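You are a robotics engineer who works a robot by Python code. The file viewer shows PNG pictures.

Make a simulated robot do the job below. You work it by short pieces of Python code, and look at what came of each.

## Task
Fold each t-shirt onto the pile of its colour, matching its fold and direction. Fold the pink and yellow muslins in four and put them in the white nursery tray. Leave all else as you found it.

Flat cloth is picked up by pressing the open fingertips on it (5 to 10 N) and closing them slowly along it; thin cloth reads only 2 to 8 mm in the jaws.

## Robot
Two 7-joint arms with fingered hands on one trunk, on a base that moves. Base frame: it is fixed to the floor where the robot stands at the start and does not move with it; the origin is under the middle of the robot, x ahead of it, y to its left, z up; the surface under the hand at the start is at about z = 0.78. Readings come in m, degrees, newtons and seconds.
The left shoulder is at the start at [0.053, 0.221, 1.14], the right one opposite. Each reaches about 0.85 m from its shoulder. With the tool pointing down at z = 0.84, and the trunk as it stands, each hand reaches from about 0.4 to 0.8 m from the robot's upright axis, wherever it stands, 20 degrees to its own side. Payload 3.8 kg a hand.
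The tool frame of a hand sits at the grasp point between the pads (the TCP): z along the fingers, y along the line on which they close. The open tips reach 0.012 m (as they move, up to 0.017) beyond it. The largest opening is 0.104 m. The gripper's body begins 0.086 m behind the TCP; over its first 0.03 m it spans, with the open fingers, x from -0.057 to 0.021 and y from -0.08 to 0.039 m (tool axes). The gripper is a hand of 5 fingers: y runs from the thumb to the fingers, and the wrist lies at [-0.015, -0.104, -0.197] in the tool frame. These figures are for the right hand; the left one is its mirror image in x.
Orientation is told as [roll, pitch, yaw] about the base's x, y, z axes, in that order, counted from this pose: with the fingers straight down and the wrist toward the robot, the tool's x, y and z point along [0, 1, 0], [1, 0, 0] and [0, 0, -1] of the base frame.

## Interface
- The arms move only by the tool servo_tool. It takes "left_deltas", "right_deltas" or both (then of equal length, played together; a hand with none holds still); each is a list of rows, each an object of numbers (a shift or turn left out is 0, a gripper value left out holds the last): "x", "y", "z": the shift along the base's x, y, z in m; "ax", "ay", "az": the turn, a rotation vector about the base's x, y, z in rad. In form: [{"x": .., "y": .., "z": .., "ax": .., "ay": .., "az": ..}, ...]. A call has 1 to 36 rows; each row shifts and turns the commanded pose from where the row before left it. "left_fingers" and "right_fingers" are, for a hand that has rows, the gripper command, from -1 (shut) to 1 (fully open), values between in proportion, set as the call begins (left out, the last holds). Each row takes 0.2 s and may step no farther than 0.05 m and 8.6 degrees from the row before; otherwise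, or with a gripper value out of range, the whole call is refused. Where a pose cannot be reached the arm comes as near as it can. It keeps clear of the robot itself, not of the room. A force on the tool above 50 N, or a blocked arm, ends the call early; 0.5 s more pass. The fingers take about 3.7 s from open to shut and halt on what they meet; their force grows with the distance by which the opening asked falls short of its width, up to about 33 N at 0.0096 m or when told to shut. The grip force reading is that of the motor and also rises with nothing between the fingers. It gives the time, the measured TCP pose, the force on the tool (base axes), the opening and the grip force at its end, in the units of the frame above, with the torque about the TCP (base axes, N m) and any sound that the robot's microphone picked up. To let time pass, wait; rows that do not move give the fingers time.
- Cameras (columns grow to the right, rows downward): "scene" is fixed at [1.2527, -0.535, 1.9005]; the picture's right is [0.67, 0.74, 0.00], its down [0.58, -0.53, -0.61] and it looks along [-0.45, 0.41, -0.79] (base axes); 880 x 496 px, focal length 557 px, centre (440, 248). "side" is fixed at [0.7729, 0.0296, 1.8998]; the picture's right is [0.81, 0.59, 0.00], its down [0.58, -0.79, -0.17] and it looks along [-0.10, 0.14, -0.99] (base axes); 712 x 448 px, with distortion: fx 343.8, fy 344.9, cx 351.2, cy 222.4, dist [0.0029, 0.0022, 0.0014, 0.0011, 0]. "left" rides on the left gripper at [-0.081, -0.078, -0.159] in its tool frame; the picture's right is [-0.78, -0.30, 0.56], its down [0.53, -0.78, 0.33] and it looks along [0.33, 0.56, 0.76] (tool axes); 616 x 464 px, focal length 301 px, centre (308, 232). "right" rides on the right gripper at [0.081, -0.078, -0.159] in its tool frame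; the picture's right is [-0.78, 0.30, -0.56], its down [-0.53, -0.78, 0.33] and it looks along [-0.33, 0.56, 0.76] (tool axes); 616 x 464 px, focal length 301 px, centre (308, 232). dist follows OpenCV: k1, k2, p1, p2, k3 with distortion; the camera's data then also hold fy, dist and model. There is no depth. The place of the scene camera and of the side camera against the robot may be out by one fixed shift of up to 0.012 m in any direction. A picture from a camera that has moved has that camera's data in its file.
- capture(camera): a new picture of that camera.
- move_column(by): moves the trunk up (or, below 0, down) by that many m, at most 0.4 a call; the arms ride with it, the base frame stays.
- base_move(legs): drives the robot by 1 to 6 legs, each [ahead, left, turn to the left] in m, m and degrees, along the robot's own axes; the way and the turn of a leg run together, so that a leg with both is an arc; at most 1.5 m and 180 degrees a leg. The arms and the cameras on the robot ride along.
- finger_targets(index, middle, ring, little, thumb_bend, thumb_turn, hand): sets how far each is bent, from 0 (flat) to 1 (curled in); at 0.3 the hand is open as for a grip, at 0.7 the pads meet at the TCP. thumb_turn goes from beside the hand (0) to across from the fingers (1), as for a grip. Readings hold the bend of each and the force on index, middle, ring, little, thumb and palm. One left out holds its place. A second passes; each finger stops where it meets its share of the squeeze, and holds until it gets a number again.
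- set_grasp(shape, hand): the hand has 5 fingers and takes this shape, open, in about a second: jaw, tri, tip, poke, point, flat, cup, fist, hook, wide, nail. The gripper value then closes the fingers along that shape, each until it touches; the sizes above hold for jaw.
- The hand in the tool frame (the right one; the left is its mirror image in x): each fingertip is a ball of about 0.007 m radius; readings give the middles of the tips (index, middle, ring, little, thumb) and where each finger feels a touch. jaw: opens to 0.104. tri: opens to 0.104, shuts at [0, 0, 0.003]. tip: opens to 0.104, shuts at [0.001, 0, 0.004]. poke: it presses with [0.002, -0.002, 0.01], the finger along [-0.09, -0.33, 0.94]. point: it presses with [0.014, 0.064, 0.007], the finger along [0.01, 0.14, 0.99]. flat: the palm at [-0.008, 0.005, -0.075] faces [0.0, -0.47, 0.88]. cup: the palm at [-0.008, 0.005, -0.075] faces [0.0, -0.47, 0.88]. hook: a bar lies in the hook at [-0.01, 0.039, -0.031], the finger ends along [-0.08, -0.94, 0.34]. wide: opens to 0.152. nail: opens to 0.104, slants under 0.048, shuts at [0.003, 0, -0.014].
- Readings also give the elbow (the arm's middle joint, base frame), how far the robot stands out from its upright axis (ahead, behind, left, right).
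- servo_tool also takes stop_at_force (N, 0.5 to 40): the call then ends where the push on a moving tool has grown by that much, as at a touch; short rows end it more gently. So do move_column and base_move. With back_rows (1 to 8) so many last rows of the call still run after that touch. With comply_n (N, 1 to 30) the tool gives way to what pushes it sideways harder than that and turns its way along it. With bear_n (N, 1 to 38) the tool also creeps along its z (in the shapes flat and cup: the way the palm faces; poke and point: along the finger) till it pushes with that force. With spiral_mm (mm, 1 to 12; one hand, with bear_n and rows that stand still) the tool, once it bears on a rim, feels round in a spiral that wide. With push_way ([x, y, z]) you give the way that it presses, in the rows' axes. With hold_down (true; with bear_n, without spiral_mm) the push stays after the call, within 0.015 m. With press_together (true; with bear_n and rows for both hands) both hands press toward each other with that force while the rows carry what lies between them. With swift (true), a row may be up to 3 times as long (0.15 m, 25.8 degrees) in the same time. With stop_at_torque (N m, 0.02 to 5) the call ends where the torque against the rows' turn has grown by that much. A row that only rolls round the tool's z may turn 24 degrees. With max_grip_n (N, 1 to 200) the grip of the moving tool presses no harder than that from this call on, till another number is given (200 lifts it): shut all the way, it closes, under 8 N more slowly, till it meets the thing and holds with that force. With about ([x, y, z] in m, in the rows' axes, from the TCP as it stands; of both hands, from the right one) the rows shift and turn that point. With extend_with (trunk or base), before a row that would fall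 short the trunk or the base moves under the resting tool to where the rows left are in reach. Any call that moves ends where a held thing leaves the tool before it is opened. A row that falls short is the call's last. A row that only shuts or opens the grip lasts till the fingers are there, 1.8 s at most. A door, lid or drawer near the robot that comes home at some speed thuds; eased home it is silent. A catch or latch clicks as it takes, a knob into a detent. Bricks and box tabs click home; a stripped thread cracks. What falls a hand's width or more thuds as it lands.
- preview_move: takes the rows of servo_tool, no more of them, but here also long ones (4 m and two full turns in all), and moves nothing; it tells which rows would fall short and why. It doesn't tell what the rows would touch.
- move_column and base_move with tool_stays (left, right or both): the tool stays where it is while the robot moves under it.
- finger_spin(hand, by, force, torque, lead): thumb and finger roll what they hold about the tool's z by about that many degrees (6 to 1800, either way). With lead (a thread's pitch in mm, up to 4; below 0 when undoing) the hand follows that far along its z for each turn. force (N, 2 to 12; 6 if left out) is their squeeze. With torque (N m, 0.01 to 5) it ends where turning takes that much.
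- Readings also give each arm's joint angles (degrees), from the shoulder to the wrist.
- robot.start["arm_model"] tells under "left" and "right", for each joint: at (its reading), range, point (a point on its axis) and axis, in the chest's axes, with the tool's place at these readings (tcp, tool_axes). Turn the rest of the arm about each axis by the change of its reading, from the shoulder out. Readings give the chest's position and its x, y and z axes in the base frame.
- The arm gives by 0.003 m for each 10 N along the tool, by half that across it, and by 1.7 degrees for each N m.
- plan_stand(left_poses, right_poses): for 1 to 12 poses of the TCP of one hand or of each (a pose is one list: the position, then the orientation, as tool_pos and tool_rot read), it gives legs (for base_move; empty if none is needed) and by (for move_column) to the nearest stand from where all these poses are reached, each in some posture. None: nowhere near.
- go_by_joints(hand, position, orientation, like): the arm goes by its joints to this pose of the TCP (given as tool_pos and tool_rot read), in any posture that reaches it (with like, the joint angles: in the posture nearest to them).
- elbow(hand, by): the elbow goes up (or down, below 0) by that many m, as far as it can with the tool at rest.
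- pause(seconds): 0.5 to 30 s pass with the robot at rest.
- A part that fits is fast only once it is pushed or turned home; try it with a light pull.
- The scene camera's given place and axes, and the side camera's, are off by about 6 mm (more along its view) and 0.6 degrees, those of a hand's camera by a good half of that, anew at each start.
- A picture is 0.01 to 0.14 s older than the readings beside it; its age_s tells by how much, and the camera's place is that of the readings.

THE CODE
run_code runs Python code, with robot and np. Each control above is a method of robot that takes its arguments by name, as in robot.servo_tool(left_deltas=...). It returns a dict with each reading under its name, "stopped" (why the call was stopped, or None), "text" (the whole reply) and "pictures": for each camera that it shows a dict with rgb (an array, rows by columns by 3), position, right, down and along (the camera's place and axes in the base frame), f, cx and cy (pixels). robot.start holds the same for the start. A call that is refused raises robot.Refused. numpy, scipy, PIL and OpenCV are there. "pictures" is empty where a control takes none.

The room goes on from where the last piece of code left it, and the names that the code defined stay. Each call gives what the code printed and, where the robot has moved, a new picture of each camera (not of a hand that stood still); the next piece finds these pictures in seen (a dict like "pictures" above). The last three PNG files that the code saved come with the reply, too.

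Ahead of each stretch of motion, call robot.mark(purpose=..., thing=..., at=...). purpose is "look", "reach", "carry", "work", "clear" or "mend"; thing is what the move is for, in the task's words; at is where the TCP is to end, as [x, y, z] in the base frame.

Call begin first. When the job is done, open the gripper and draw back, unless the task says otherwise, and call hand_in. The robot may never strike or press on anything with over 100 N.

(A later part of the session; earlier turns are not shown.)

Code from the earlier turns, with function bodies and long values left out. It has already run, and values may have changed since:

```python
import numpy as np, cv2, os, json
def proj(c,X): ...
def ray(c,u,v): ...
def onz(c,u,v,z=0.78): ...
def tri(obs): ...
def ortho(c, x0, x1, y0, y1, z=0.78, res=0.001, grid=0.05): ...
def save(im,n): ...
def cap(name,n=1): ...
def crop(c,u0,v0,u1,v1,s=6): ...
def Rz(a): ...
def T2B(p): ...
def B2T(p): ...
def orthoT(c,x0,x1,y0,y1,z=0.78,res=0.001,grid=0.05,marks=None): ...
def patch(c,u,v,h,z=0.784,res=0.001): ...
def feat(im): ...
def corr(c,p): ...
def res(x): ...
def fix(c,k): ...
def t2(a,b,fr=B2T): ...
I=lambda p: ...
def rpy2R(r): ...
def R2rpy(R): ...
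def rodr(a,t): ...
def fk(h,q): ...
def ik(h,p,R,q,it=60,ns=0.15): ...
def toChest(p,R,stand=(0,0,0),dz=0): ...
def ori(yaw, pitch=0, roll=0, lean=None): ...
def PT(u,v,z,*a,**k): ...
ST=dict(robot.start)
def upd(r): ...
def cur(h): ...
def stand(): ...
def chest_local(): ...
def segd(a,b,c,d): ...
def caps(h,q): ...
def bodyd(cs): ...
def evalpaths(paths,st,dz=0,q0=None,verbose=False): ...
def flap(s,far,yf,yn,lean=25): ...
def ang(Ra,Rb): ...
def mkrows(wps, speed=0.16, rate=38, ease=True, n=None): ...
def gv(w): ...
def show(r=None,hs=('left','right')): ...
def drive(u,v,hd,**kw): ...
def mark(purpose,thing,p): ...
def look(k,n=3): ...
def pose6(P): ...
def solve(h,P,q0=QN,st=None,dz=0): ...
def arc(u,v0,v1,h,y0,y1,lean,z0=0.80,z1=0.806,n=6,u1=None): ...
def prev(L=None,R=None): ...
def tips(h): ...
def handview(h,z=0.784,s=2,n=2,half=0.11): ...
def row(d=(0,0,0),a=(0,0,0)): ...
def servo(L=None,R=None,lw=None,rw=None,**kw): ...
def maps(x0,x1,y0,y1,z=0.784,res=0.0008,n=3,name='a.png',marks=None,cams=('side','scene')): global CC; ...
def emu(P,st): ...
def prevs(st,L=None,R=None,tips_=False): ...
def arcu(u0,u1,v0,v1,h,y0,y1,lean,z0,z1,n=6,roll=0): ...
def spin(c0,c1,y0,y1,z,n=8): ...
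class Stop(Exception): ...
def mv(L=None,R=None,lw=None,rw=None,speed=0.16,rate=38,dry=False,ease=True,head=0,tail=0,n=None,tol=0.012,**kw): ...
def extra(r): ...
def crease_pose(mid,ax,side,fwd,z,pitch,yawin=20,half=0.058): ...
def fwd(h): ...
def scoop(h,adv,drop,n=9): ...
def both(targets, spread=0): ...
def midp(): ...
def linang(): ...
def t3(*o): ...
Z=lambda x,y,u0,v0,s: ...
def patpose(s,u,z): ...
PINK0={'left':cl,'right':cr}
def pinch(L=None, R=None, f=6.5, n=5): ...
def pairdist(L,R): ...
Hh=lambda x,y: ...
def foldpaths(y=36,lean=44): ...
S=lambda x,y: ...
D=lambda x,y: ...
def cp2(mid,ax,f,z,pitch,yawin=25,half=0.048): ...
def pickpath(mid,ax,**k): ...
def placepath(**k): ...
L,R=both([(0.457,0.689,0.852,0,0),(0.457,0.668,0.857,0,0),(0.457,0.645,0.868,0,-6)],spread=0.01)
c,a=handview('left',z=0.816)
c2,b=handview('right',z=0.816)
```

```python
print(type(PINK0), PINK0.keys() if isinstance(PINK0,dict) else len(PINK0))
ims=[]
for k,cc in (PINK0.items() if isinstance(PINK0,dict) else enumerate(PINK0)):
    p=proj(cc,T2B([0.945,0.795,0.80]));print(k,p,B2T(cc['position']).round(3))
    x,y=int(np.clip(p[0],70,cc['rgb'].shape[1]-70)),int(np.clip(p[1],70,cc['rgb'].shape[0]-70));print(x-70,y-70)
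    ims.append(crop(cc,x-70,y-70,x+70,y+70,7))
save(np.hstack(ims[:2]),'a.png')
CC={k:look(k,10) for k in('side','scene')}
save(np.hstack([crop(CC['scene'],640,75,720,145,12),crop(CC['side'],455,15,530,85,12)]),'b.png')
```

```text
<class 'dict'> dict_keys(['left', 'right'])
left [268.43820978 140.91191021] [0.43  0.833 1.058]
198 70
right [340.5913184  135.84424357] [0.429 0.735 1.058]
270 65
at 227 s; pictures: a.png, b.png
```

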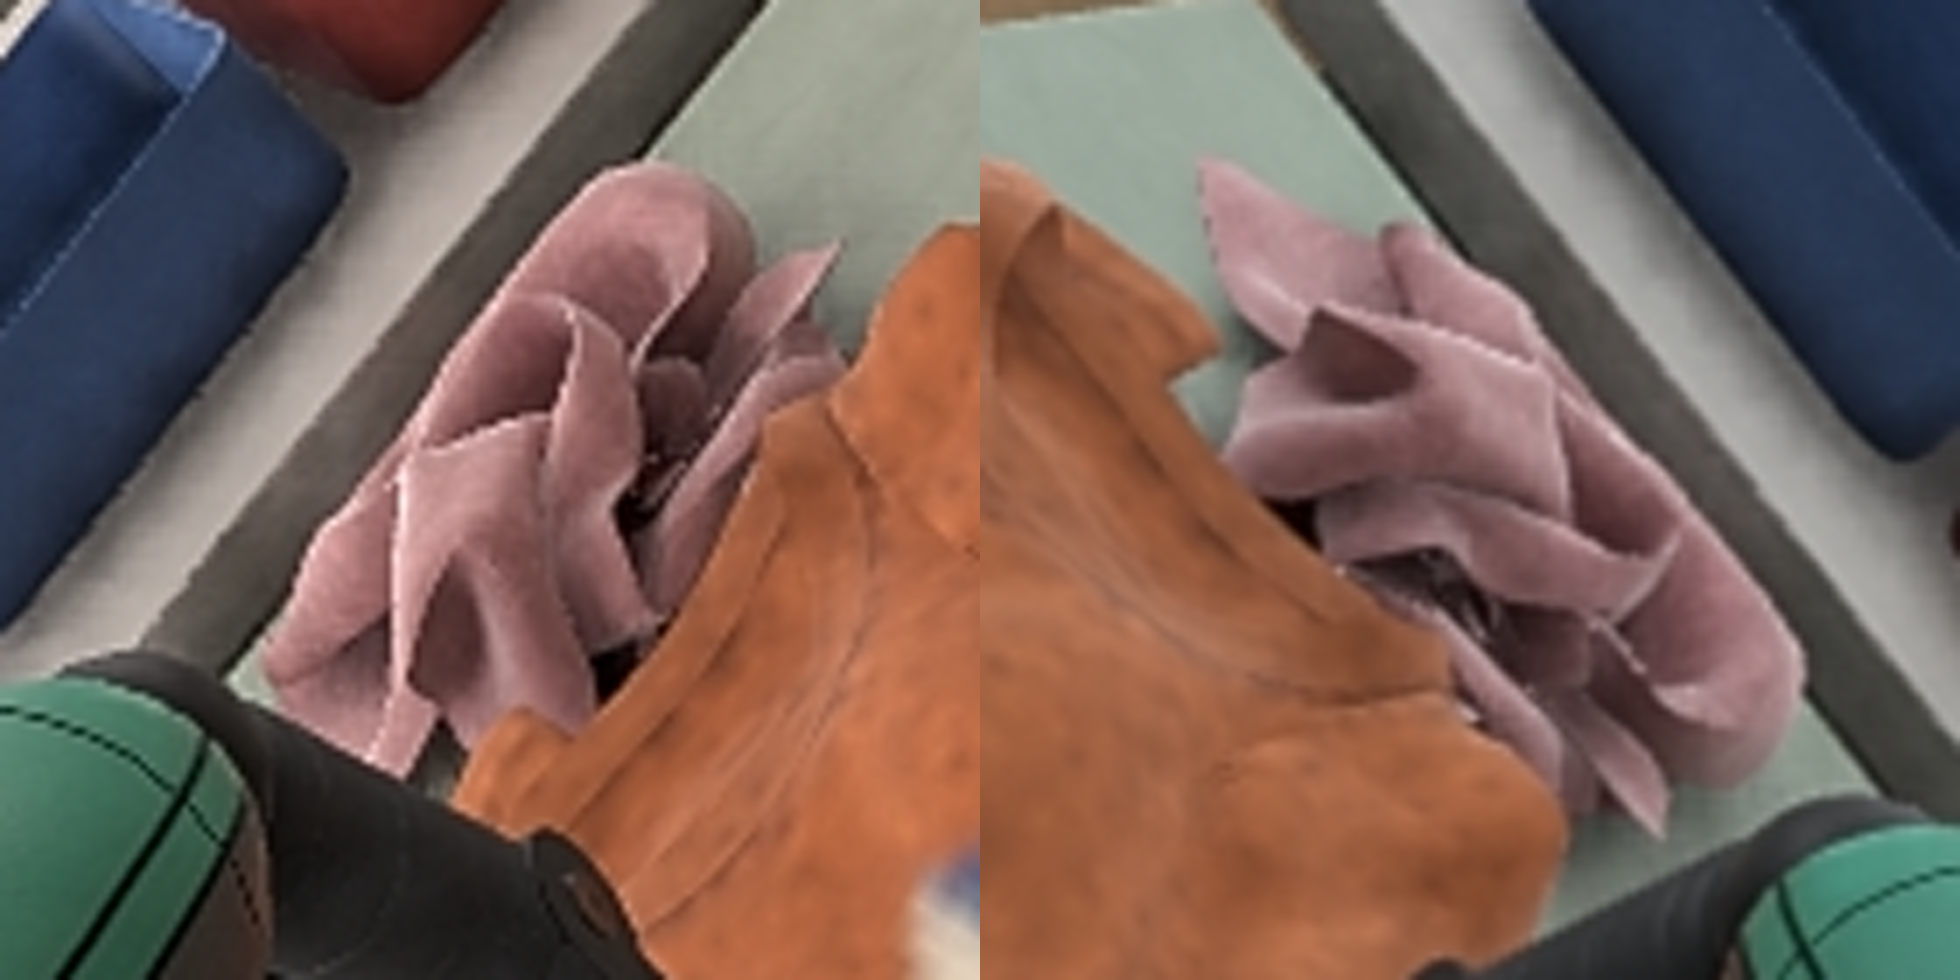

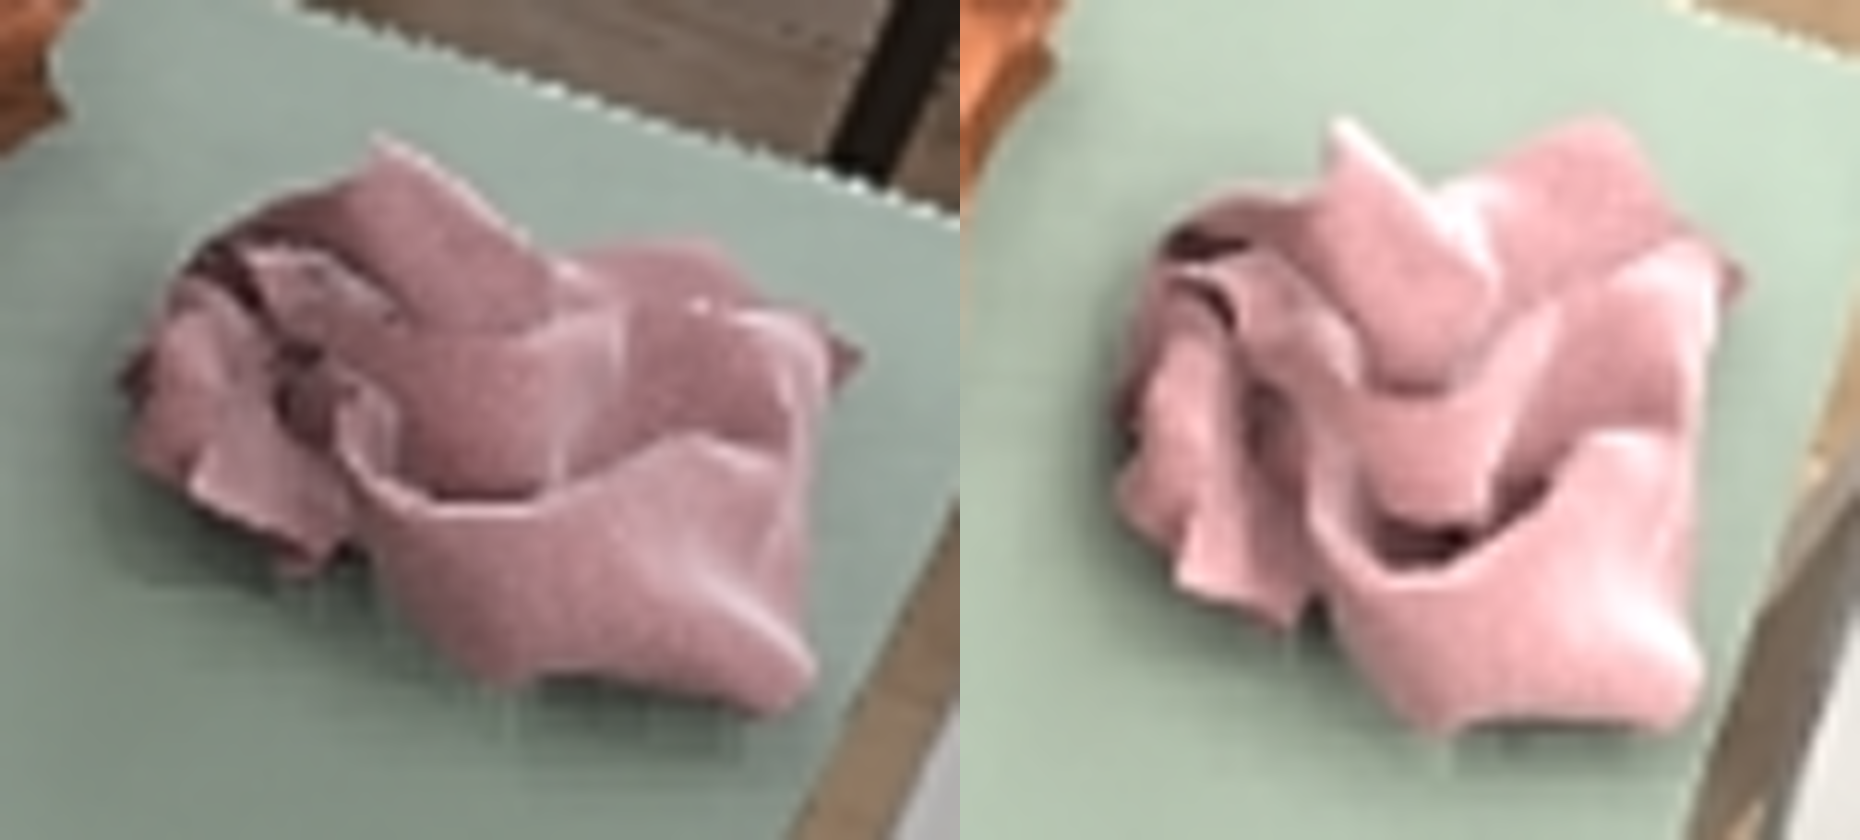

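```python
sc,sd=CC['scene'],CC['side']
S=lambda x,y:(sc,*Z(x,y,640,75,12));D=lambda x,y:(sd,*Z(x-960,y,455,15,12))
HL=lambda x,y:(PINK0['left'],*Z(x,y,198,70,7));HR=lambda x,y:(PINK0['right'],*Z(x-980,y,270,65,7))
print('A');t3(S(380,138),D(1338,120),HR(1322,308),HL(412,685));t3(S(380,138),D(1338,120))
print('A edge1 end');t3(S(550,285),D(1495,280),HR(1545,365),HL(410,455))
print('A edge2');t3(S(345,185),D(1322,200),HR(1420,375),HL(462,548))
print('B');t3(S(195,490),D(1180,582),HL(838,243),HR(1660,835));t3(S(195,490),D(1180,582))
print('B2');t3(S(315,560),D(1285,622))
print('C');t3(S(860,355),D(1745,278));t3(S(690,240),D(1610,120),HR(1203,162))
print('D');t3(S(510,685),D(1440,730));t3(S(120,378),D(1120,410))
```

```text
A
[0.884 0.843 0.822] [[0.2, -0.3], [0.5, -0.7], [-2.8, 3.7], [-1.5, -2.3]]
[0.884 0.84  0.823] [[-0.2, 0.1], [0.2, -0.0]]
A edge1 end
[0.943 0.802 0.829] [[1.0, -1.7], [0.7, -0.5], [-1.9, 5.6], [-0.9, -0.6]]
A edge2
[0.886 0.812 0.829] [[1.4, -1.0], [0.5, -1.5], [-1.4, 6.0], [-0.1, -0.6]]
B
[0.889 0.698 0.804] [[0.6, -0.4], [0.9, -0.9], [0.1, -1.8], [-2.2, 3.1]]
[0.888 0.693 0.805] [[-0.2, 0.1], [0.2, -0.0]]
B2
[0.922 0.702 0.791] [[0.0, -0.0], [-0.0, 0.0]]
C
[1.017 0.859 0.794] [[-0.2, 0.1], [0.2, -0.0]]
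[0.965 0.909 0.783] [[1.1, -1.0], [0.2, -0.8], [-0.4, 3.8]]
D
[0.978 0.693 0.781] [[-0.3, 0.1], [0.3, -0.0]]
[0.854 0.753 0.789] [[0.4, -0.1], [-0.3, 0.1]]
at 227 s; pictures: none, as the robot has not moved
```

```python
mark('work','blue t-shirt',(np.array([0.42,0.765,0.84]),))
Lw=[PT(0.408,0.67,0.895,66,pitch=20),PT(0.42,0.745,0.905,70,pitch=8),PT(0.422,0.76,0.89,70,pitch=2)]
Rw=[PT(0.54,0.615,0.895,108,pitch=29),PT(0.64,0.53,0.91,80,pitch=32),PT(0.72,0.46,0.90,60,pitch=35)]
mv(L=Lw,R=Rw,lw=0.07,rw=0.04)
c,a=handview('left',z=0.835);save(a,'b.png')
maps(0.30,0.66,0.58,0.92,0.835,0.0005)
c2=look('right',3);save(cv2.resize(c2['rgb'],None,fx=2,fy=2,interpolation=cv2.INTER_CUBIC),'c.png')
```

```text
t 229.9 stopped: None
  left [0.4225 0.7599 0.8902] [ 0.  -2.  69.8] w 0.0692 F [0.4, -0.3, -0.1] ff [0.0, 0.0, 0.0, 0.1, 0.0, 0.0] q [68, -1, -57, 73, 13, -91, 63]
  right [0.7197 0.4595 0.8996] [  0.1 -34.7  60. ] w 0.0403 F [0.2, 0.2, 0.1] ff [0.1, 0.1, 0.0, 0.0, 0.0, 0.1] q [99, 104, -114, 111, 149, 8, -65]
at 230 s; pictures: scene, right, left, side, b.png, a.png, c.png
```

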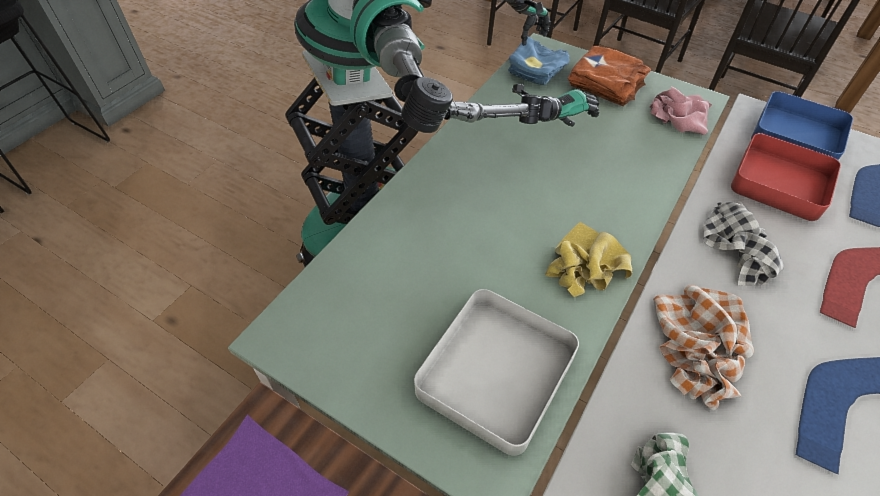

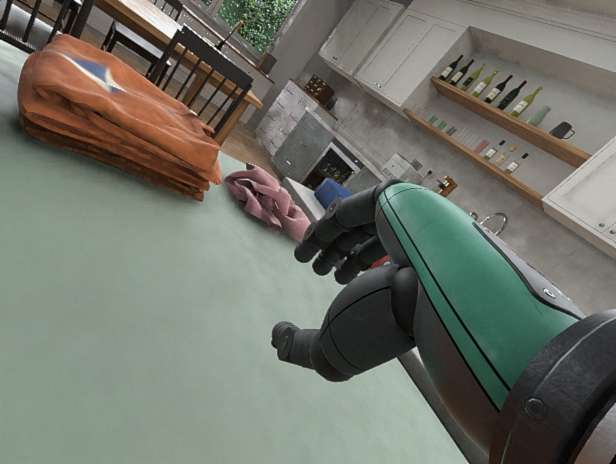

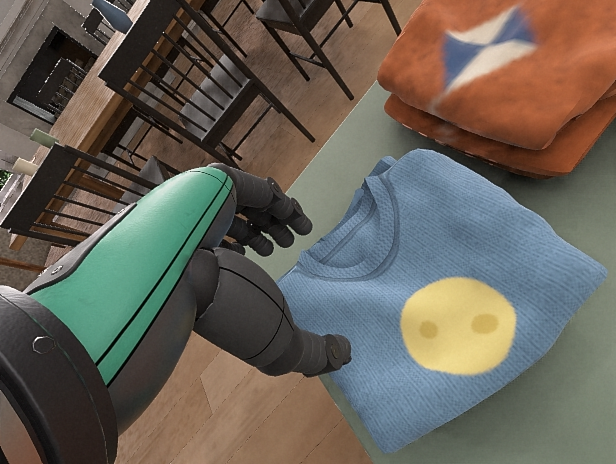

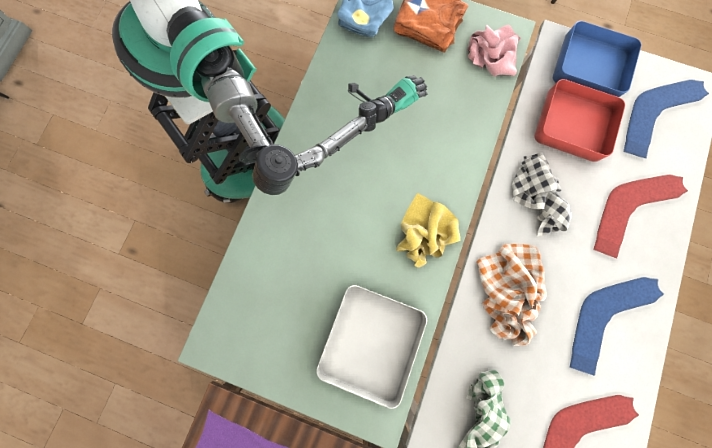

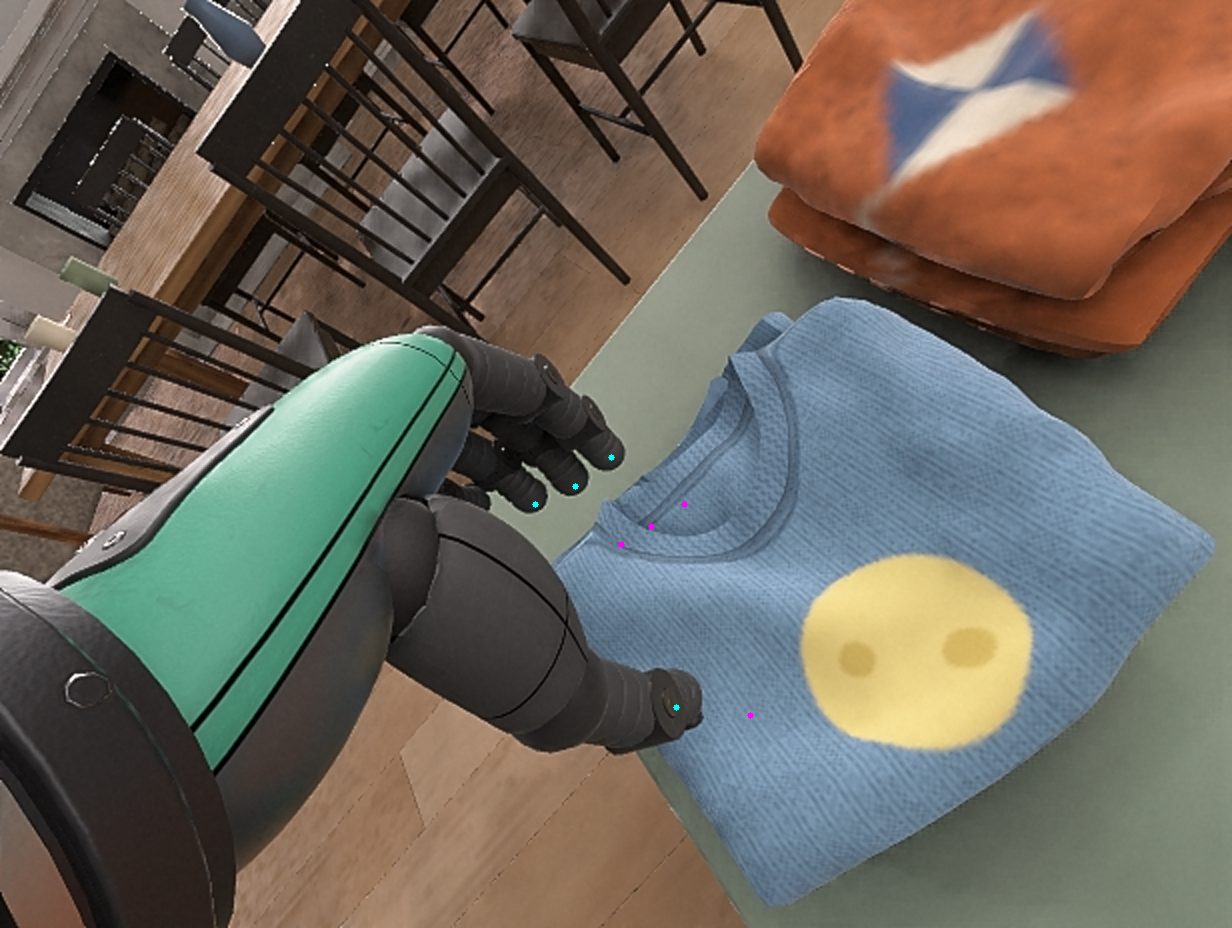

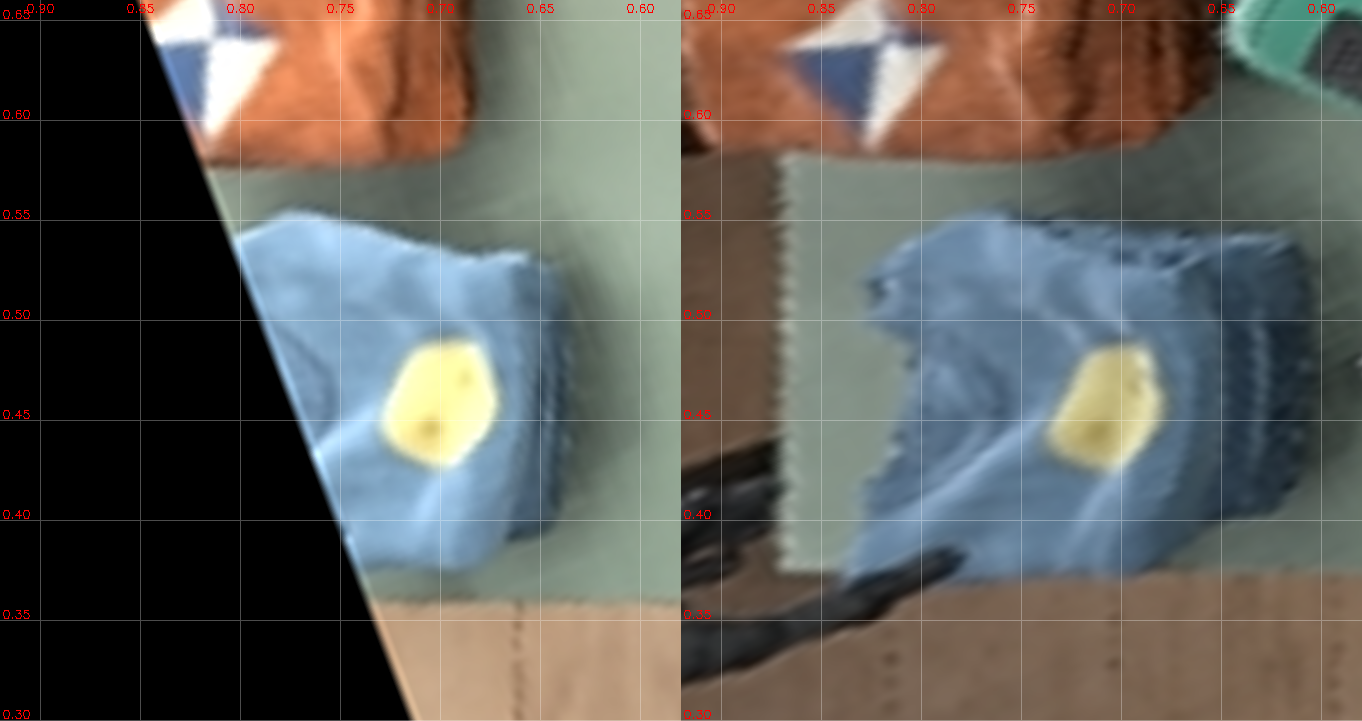

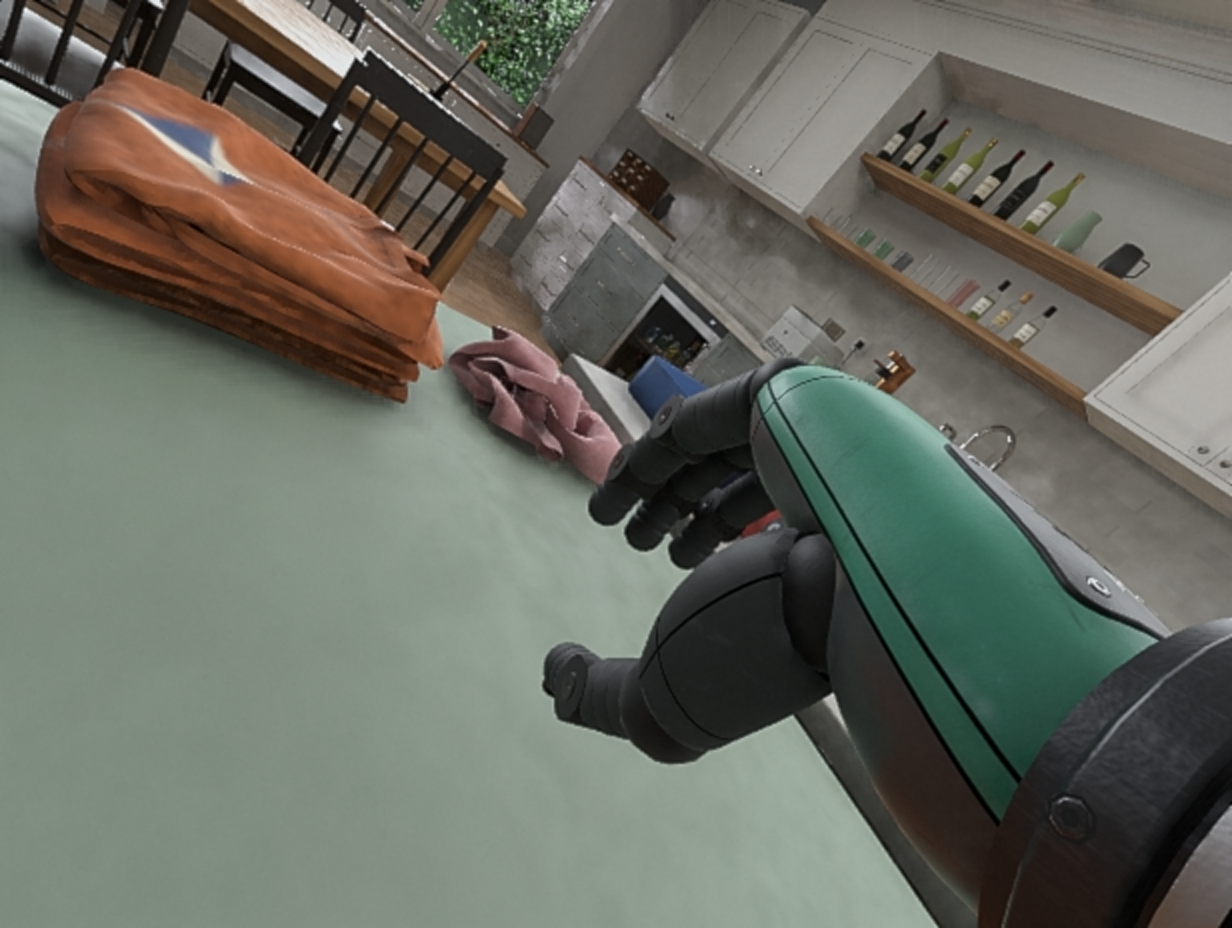

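```python
mv(L=[PT(0.412,0.756,0.862,72,pitch=1),PT(0.411,0.755,0.842,72)],speed=0.07)
mark('clear','blue t-shirt',(np.array([0.33,0.62,0.95]),))
mv(L=[PT(0.411,0.753,0.88,72),PT(0.37,0.68,0.93,62,pitch=8),PT(0.31,0.62,0.95,45,pitch=10)],speed=0.18)
maps(0.30,0.66,0.58,0.92,0.835,0.0005)
c=look('left',3);save(cv2.resize(c['rgb'],None,fx=2,fy=2,interpolation=cv2.INTER_CUBIC),'b.png')
```

```text
t 231.3 stopped: None
  left [0.411  0.7552 0.8418] [-0.  -0.3 72.2] w 0.0692 F [0.4, -0.2, 1.0] ff [0.0, 0.0, 0.0, 0.0, 0.0, 0.0] q [63, 0, -58, 72, 11, -89, 66]
t 233.3 stopped: None
  left [0.3094 0.6195 0.95  ] [-0.1 -9.7 44.8] w 0.0692 F [0.2, -0.4, -0.4] ff [0.1, 0.0, 0.1, 0.1, 0.1, 0.1] q [61, 22, -62, 128, 20, -101, 60]
at 233 s; pictures: scene, left, side, a.png, b.png
```

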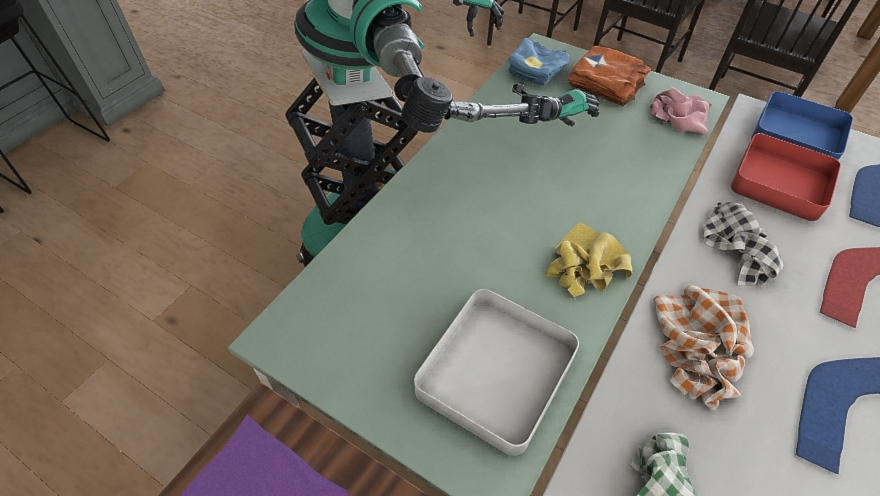

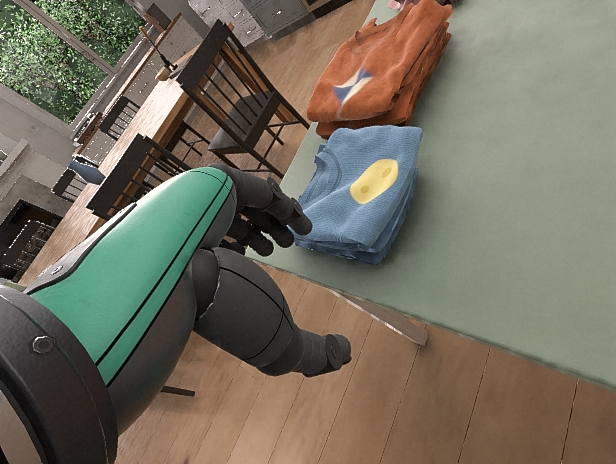

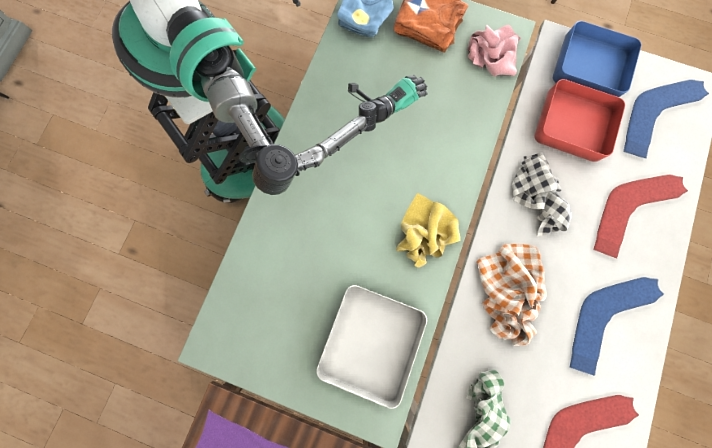

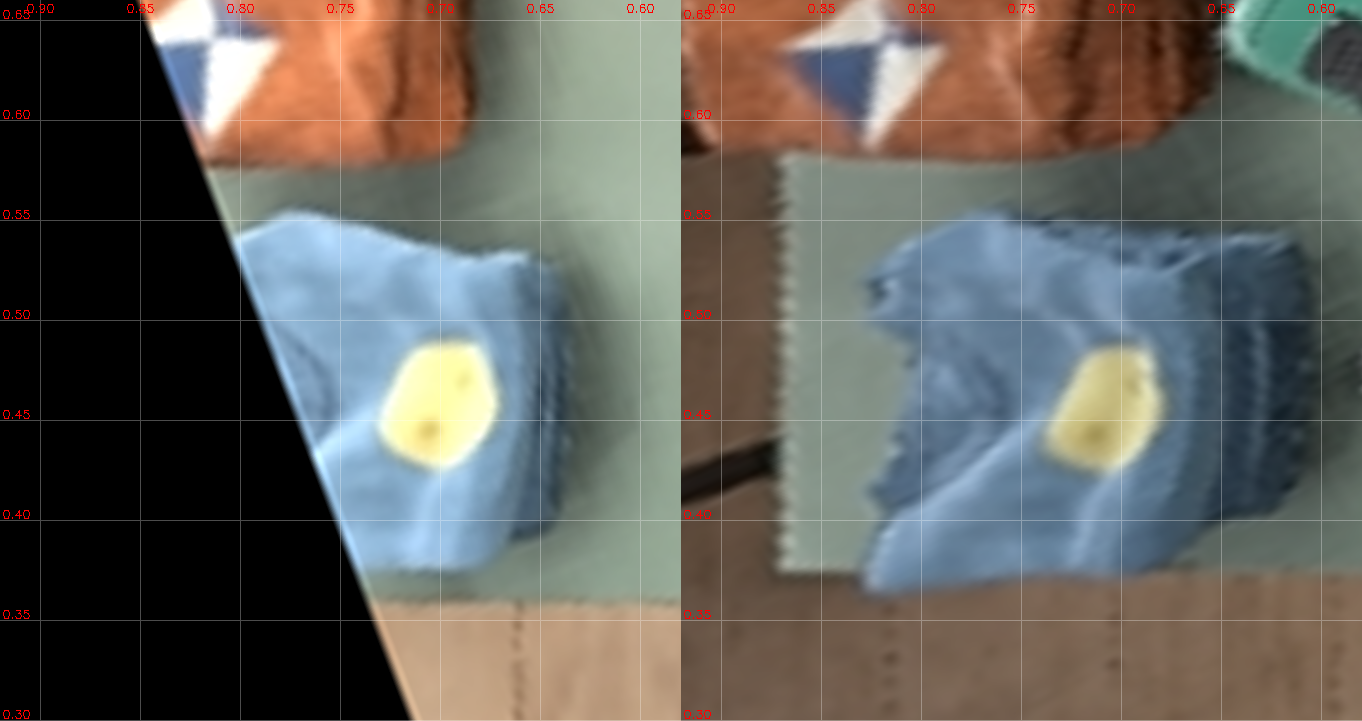

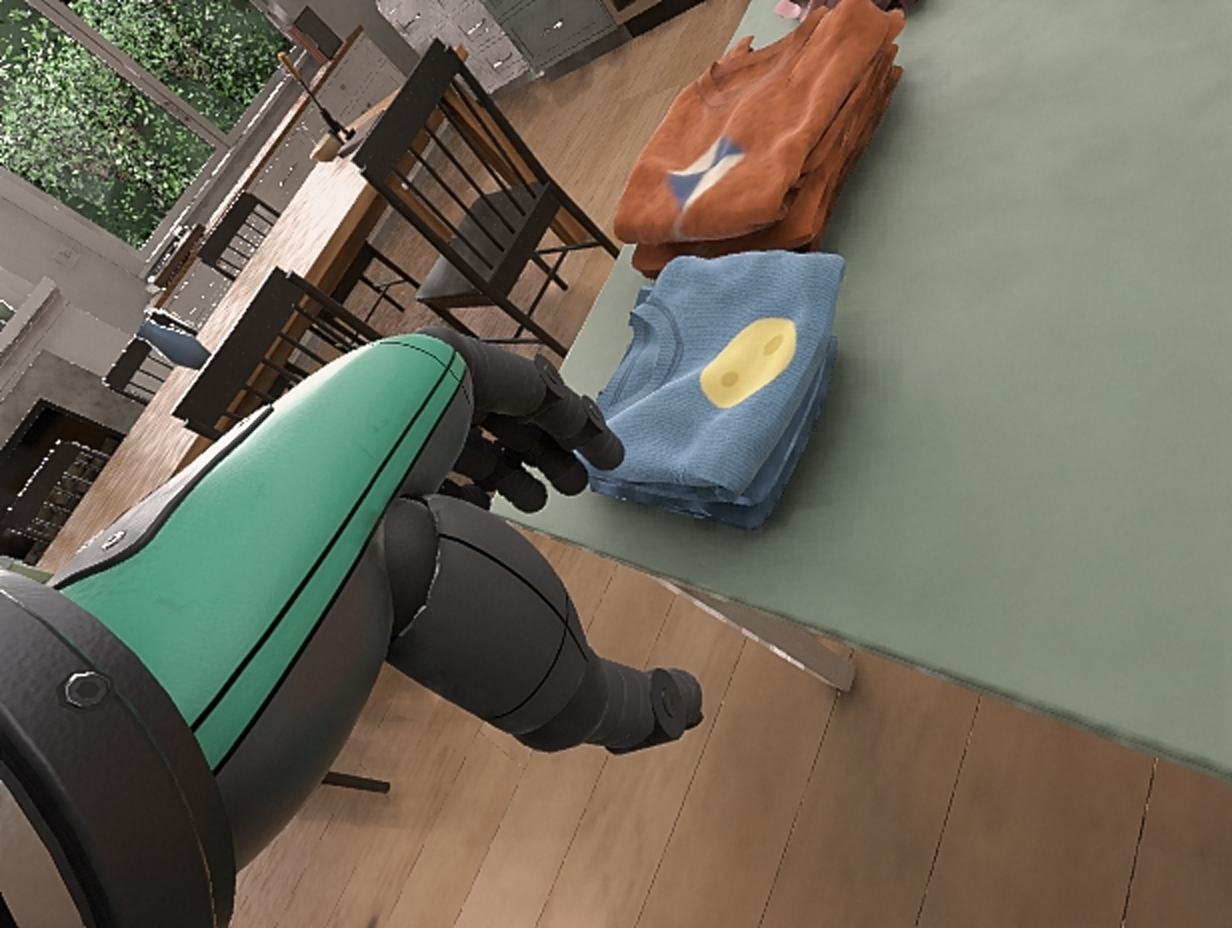

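```python
PINK1=look('right',6)
save(crop(PINK1,215,150,325,255,10),'a.png')
for nm,P in dict(A=(0.884,0.842,0.823),B=(0.888,0.695,0.805),B2=(0.922,0.702,0.791)).items(): print(nm,(proj(PINK1,T2B(P))-[215,150]+.5)*10)
print(stand(),ST['stands out'])
```

```text
A [287.51214494 164.55825237]
B [539.85555207 742.5900005 ]
B2 [620.92848822 826.62730855]
[ 0.05345909  0.2675601  58.65      ] [0.55, 0.37, 0.37, 0.57]
at 233 s; pictures: a.png
```

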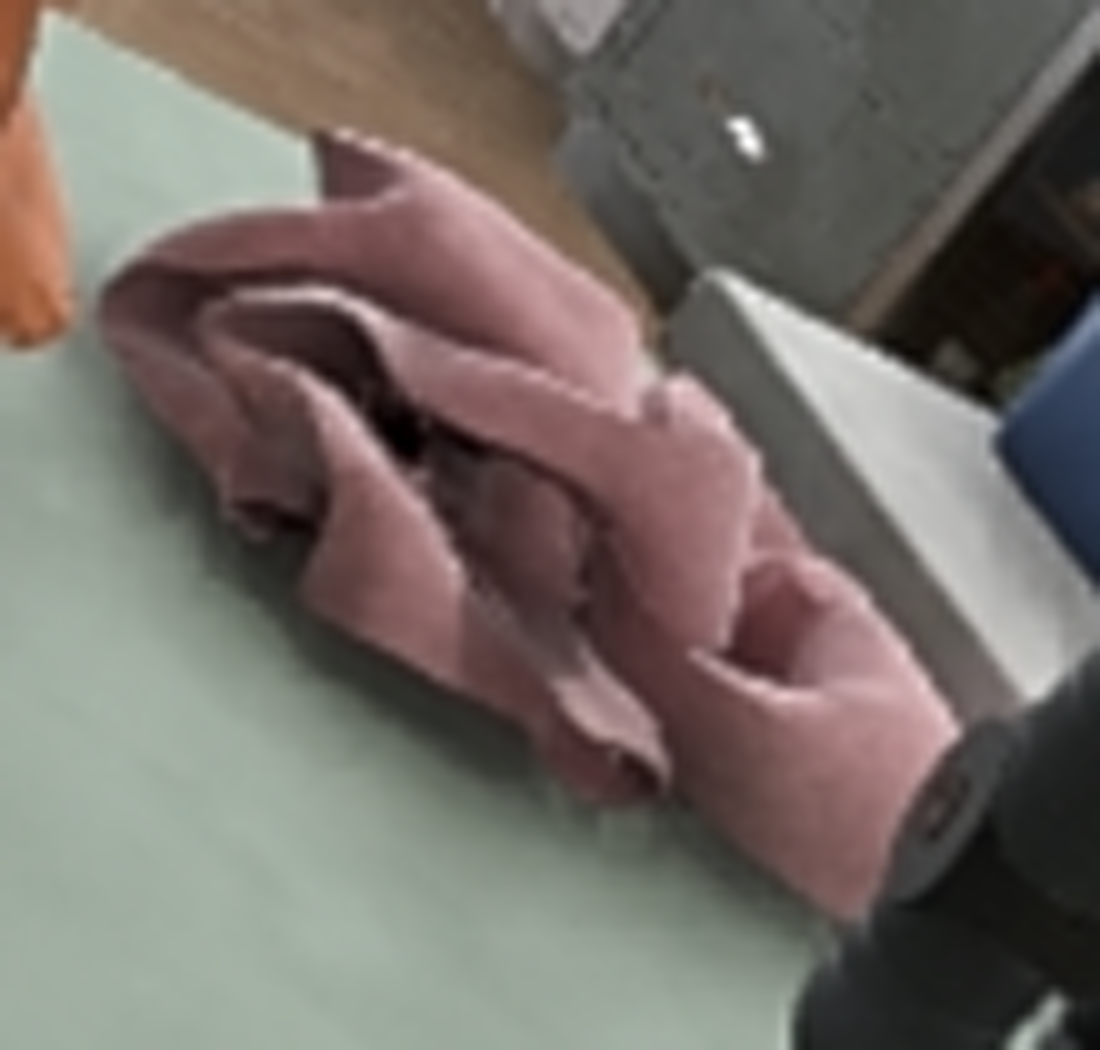

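```python
G=PT(0.885,0.70,0.805,52,pitch=35)
print(evalpaths({'right':[PT(0.76,0.62,0.90,50,pitch=35),PT(0.85,0.66,0.85,52,pitch=35),G,PT(0.88,0.68,0.9,50,pitch=35),PT(0.80,0.55,1.1,45,pitch=35)]},(0.07,0.55,48),verbose=True))
mark('reach','pink muslin',G)
drive(0.07,0.55,48)
PINK2=look('right',6)
p=proj(PINK2,T2B((0.89,0.73,0.80)));print(p)
x0,y0=int(p[0])-75,int(p[1])-75;print(x0,y0)
save(crop(PINK2,x0,y0,x0+150,y0+150,7),'a.png')
```

```text
right [0.76 0.62 0.9 ] [ 68. 102. -87. 111. 126.  13. -37.] 0.0
right [0.85 0.66 0.85] [ 71.  81. -91.  81.  68.  11.  21.] 0.0
right [0.885 0.7   0.805] [ 71.  66. -94.  60.  56.  16.  35.] 0.0
right [0.88 0.68 0.9 ] [  88.   79. -101.   78.   46.    4.   45.] 0.0
right [0.8  0.55 1.1 ] [ 89. 113. -73. 109.  97. -24.  -1.] 0.0
{'mg': 33, 'er': np.float64(0.0), 'body': np.float64(0.314), 'arms': 9, 'elb': np.float64(1.07)}
stand [ 0.068  0.556 48.05 ]
t 236.1 stopped: None
  left [0.3849 0.8519 0.9497] [-0.1 -9.6 34.2] w 0.0692 F [0.0, -0.3, -0.3] ff [0.1, 0.0, 0.0, 0.0, 0.0, 0.0] q [61, 21, -62, 127, 20, -101, 60]
  right [0.7582 0.6191 0.8995] [  0.1 -34.7  49.3] w 0.0403 F [-0.1, 0.4, 0.2] ff [0.0, 0.1, 0.0, 0.1, 0.1, 0.1] q [99, 104, -114, 111, 149, 8, -65]
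[261.94619646 265.88202473]
186 190
at 236 s; pictures: scene, right, left, side, a.png
```

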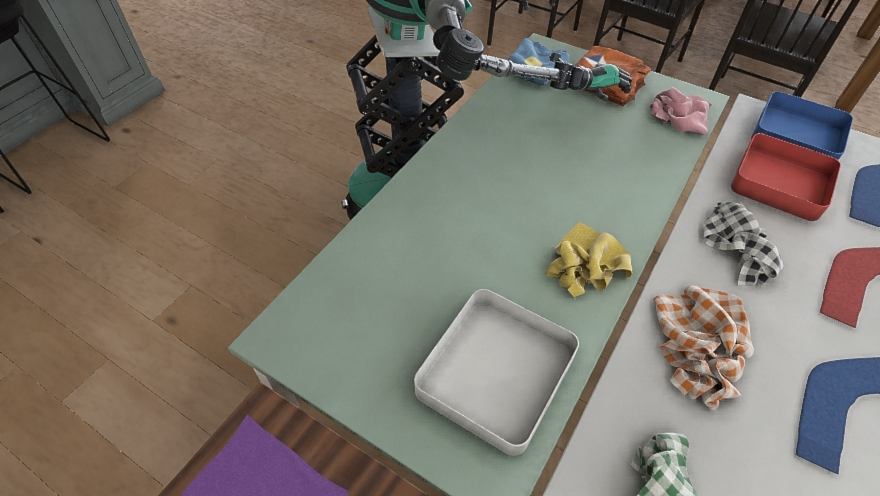

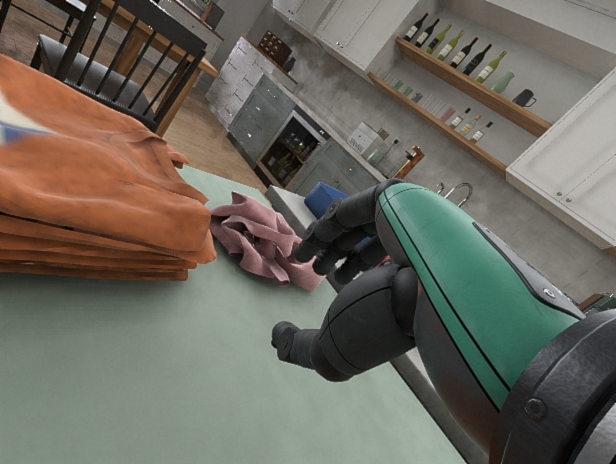

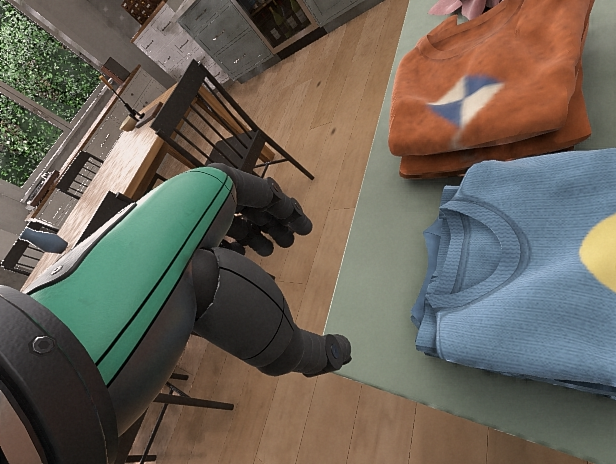

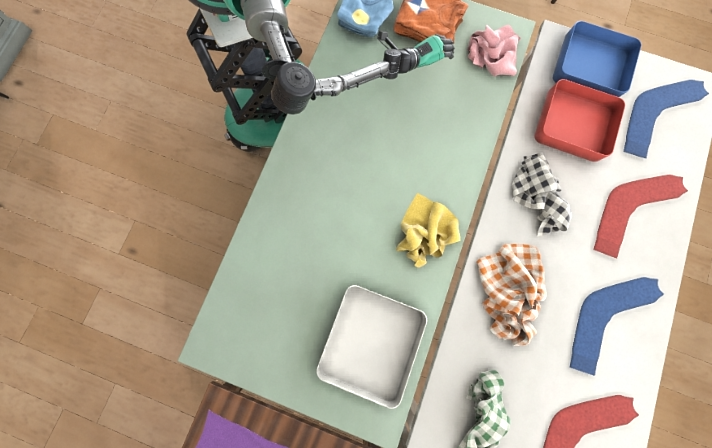

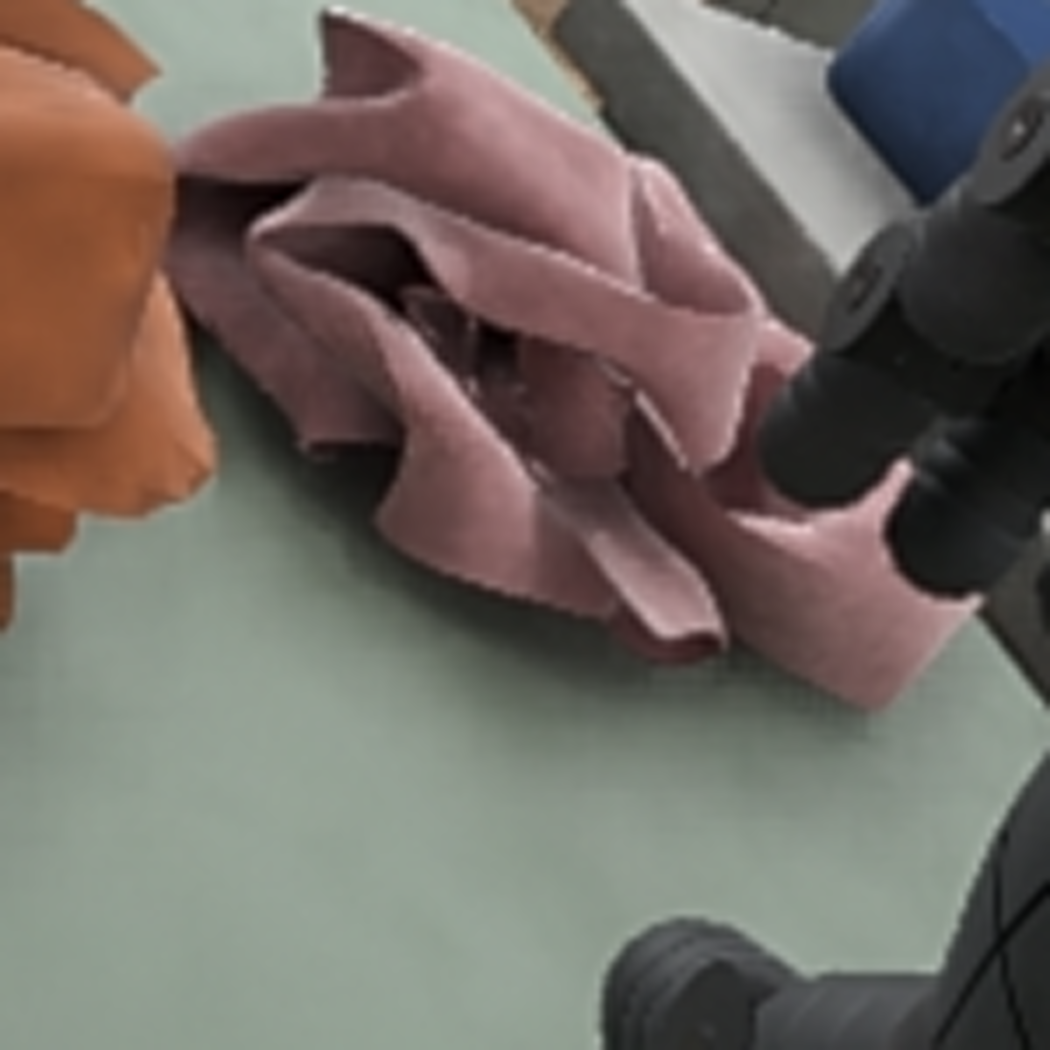

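```python
mv(R=[PT(0.82,0.63,0.875,50,pitch=35),PT(0.858,0.658,0.83,50,pitch=35)],rw=0.034,speed=0.14)
PINK3=look('right',6)
p=proj(PINK3,T2B((0.89,0.72,0.80)));print(p)
x0,y0=int(p[0])-90,int(p[1])-100;print(x0,y0)
save(crop(PINK3,x0,y0,x0+180,y0+180,6),'a.png');print(tips('right').round(3))
```

```text
t 237.9 stopped: None
  right [0.8581 0.6572 0.8299] [  0.  -34.8  50. ] w 0.0333 F [-0.1, 0.0, -0.1] ff [0.0, 0.0, 0.0, 0.1, 0.0, 0.0] q [107, 74, -139, 77, 90, 21, 11]
[259.70767107 250.68195314]
169 150
[[0.868 0.678 0.84 ]
 [0.88  0.667 0.84 ]
 [0.891 0.654 0.844]
 [0.901 0.641 0.854]
 [0.846 0.643 0.813]]
at 238 s; pictures: scene, right, side, a.png
```

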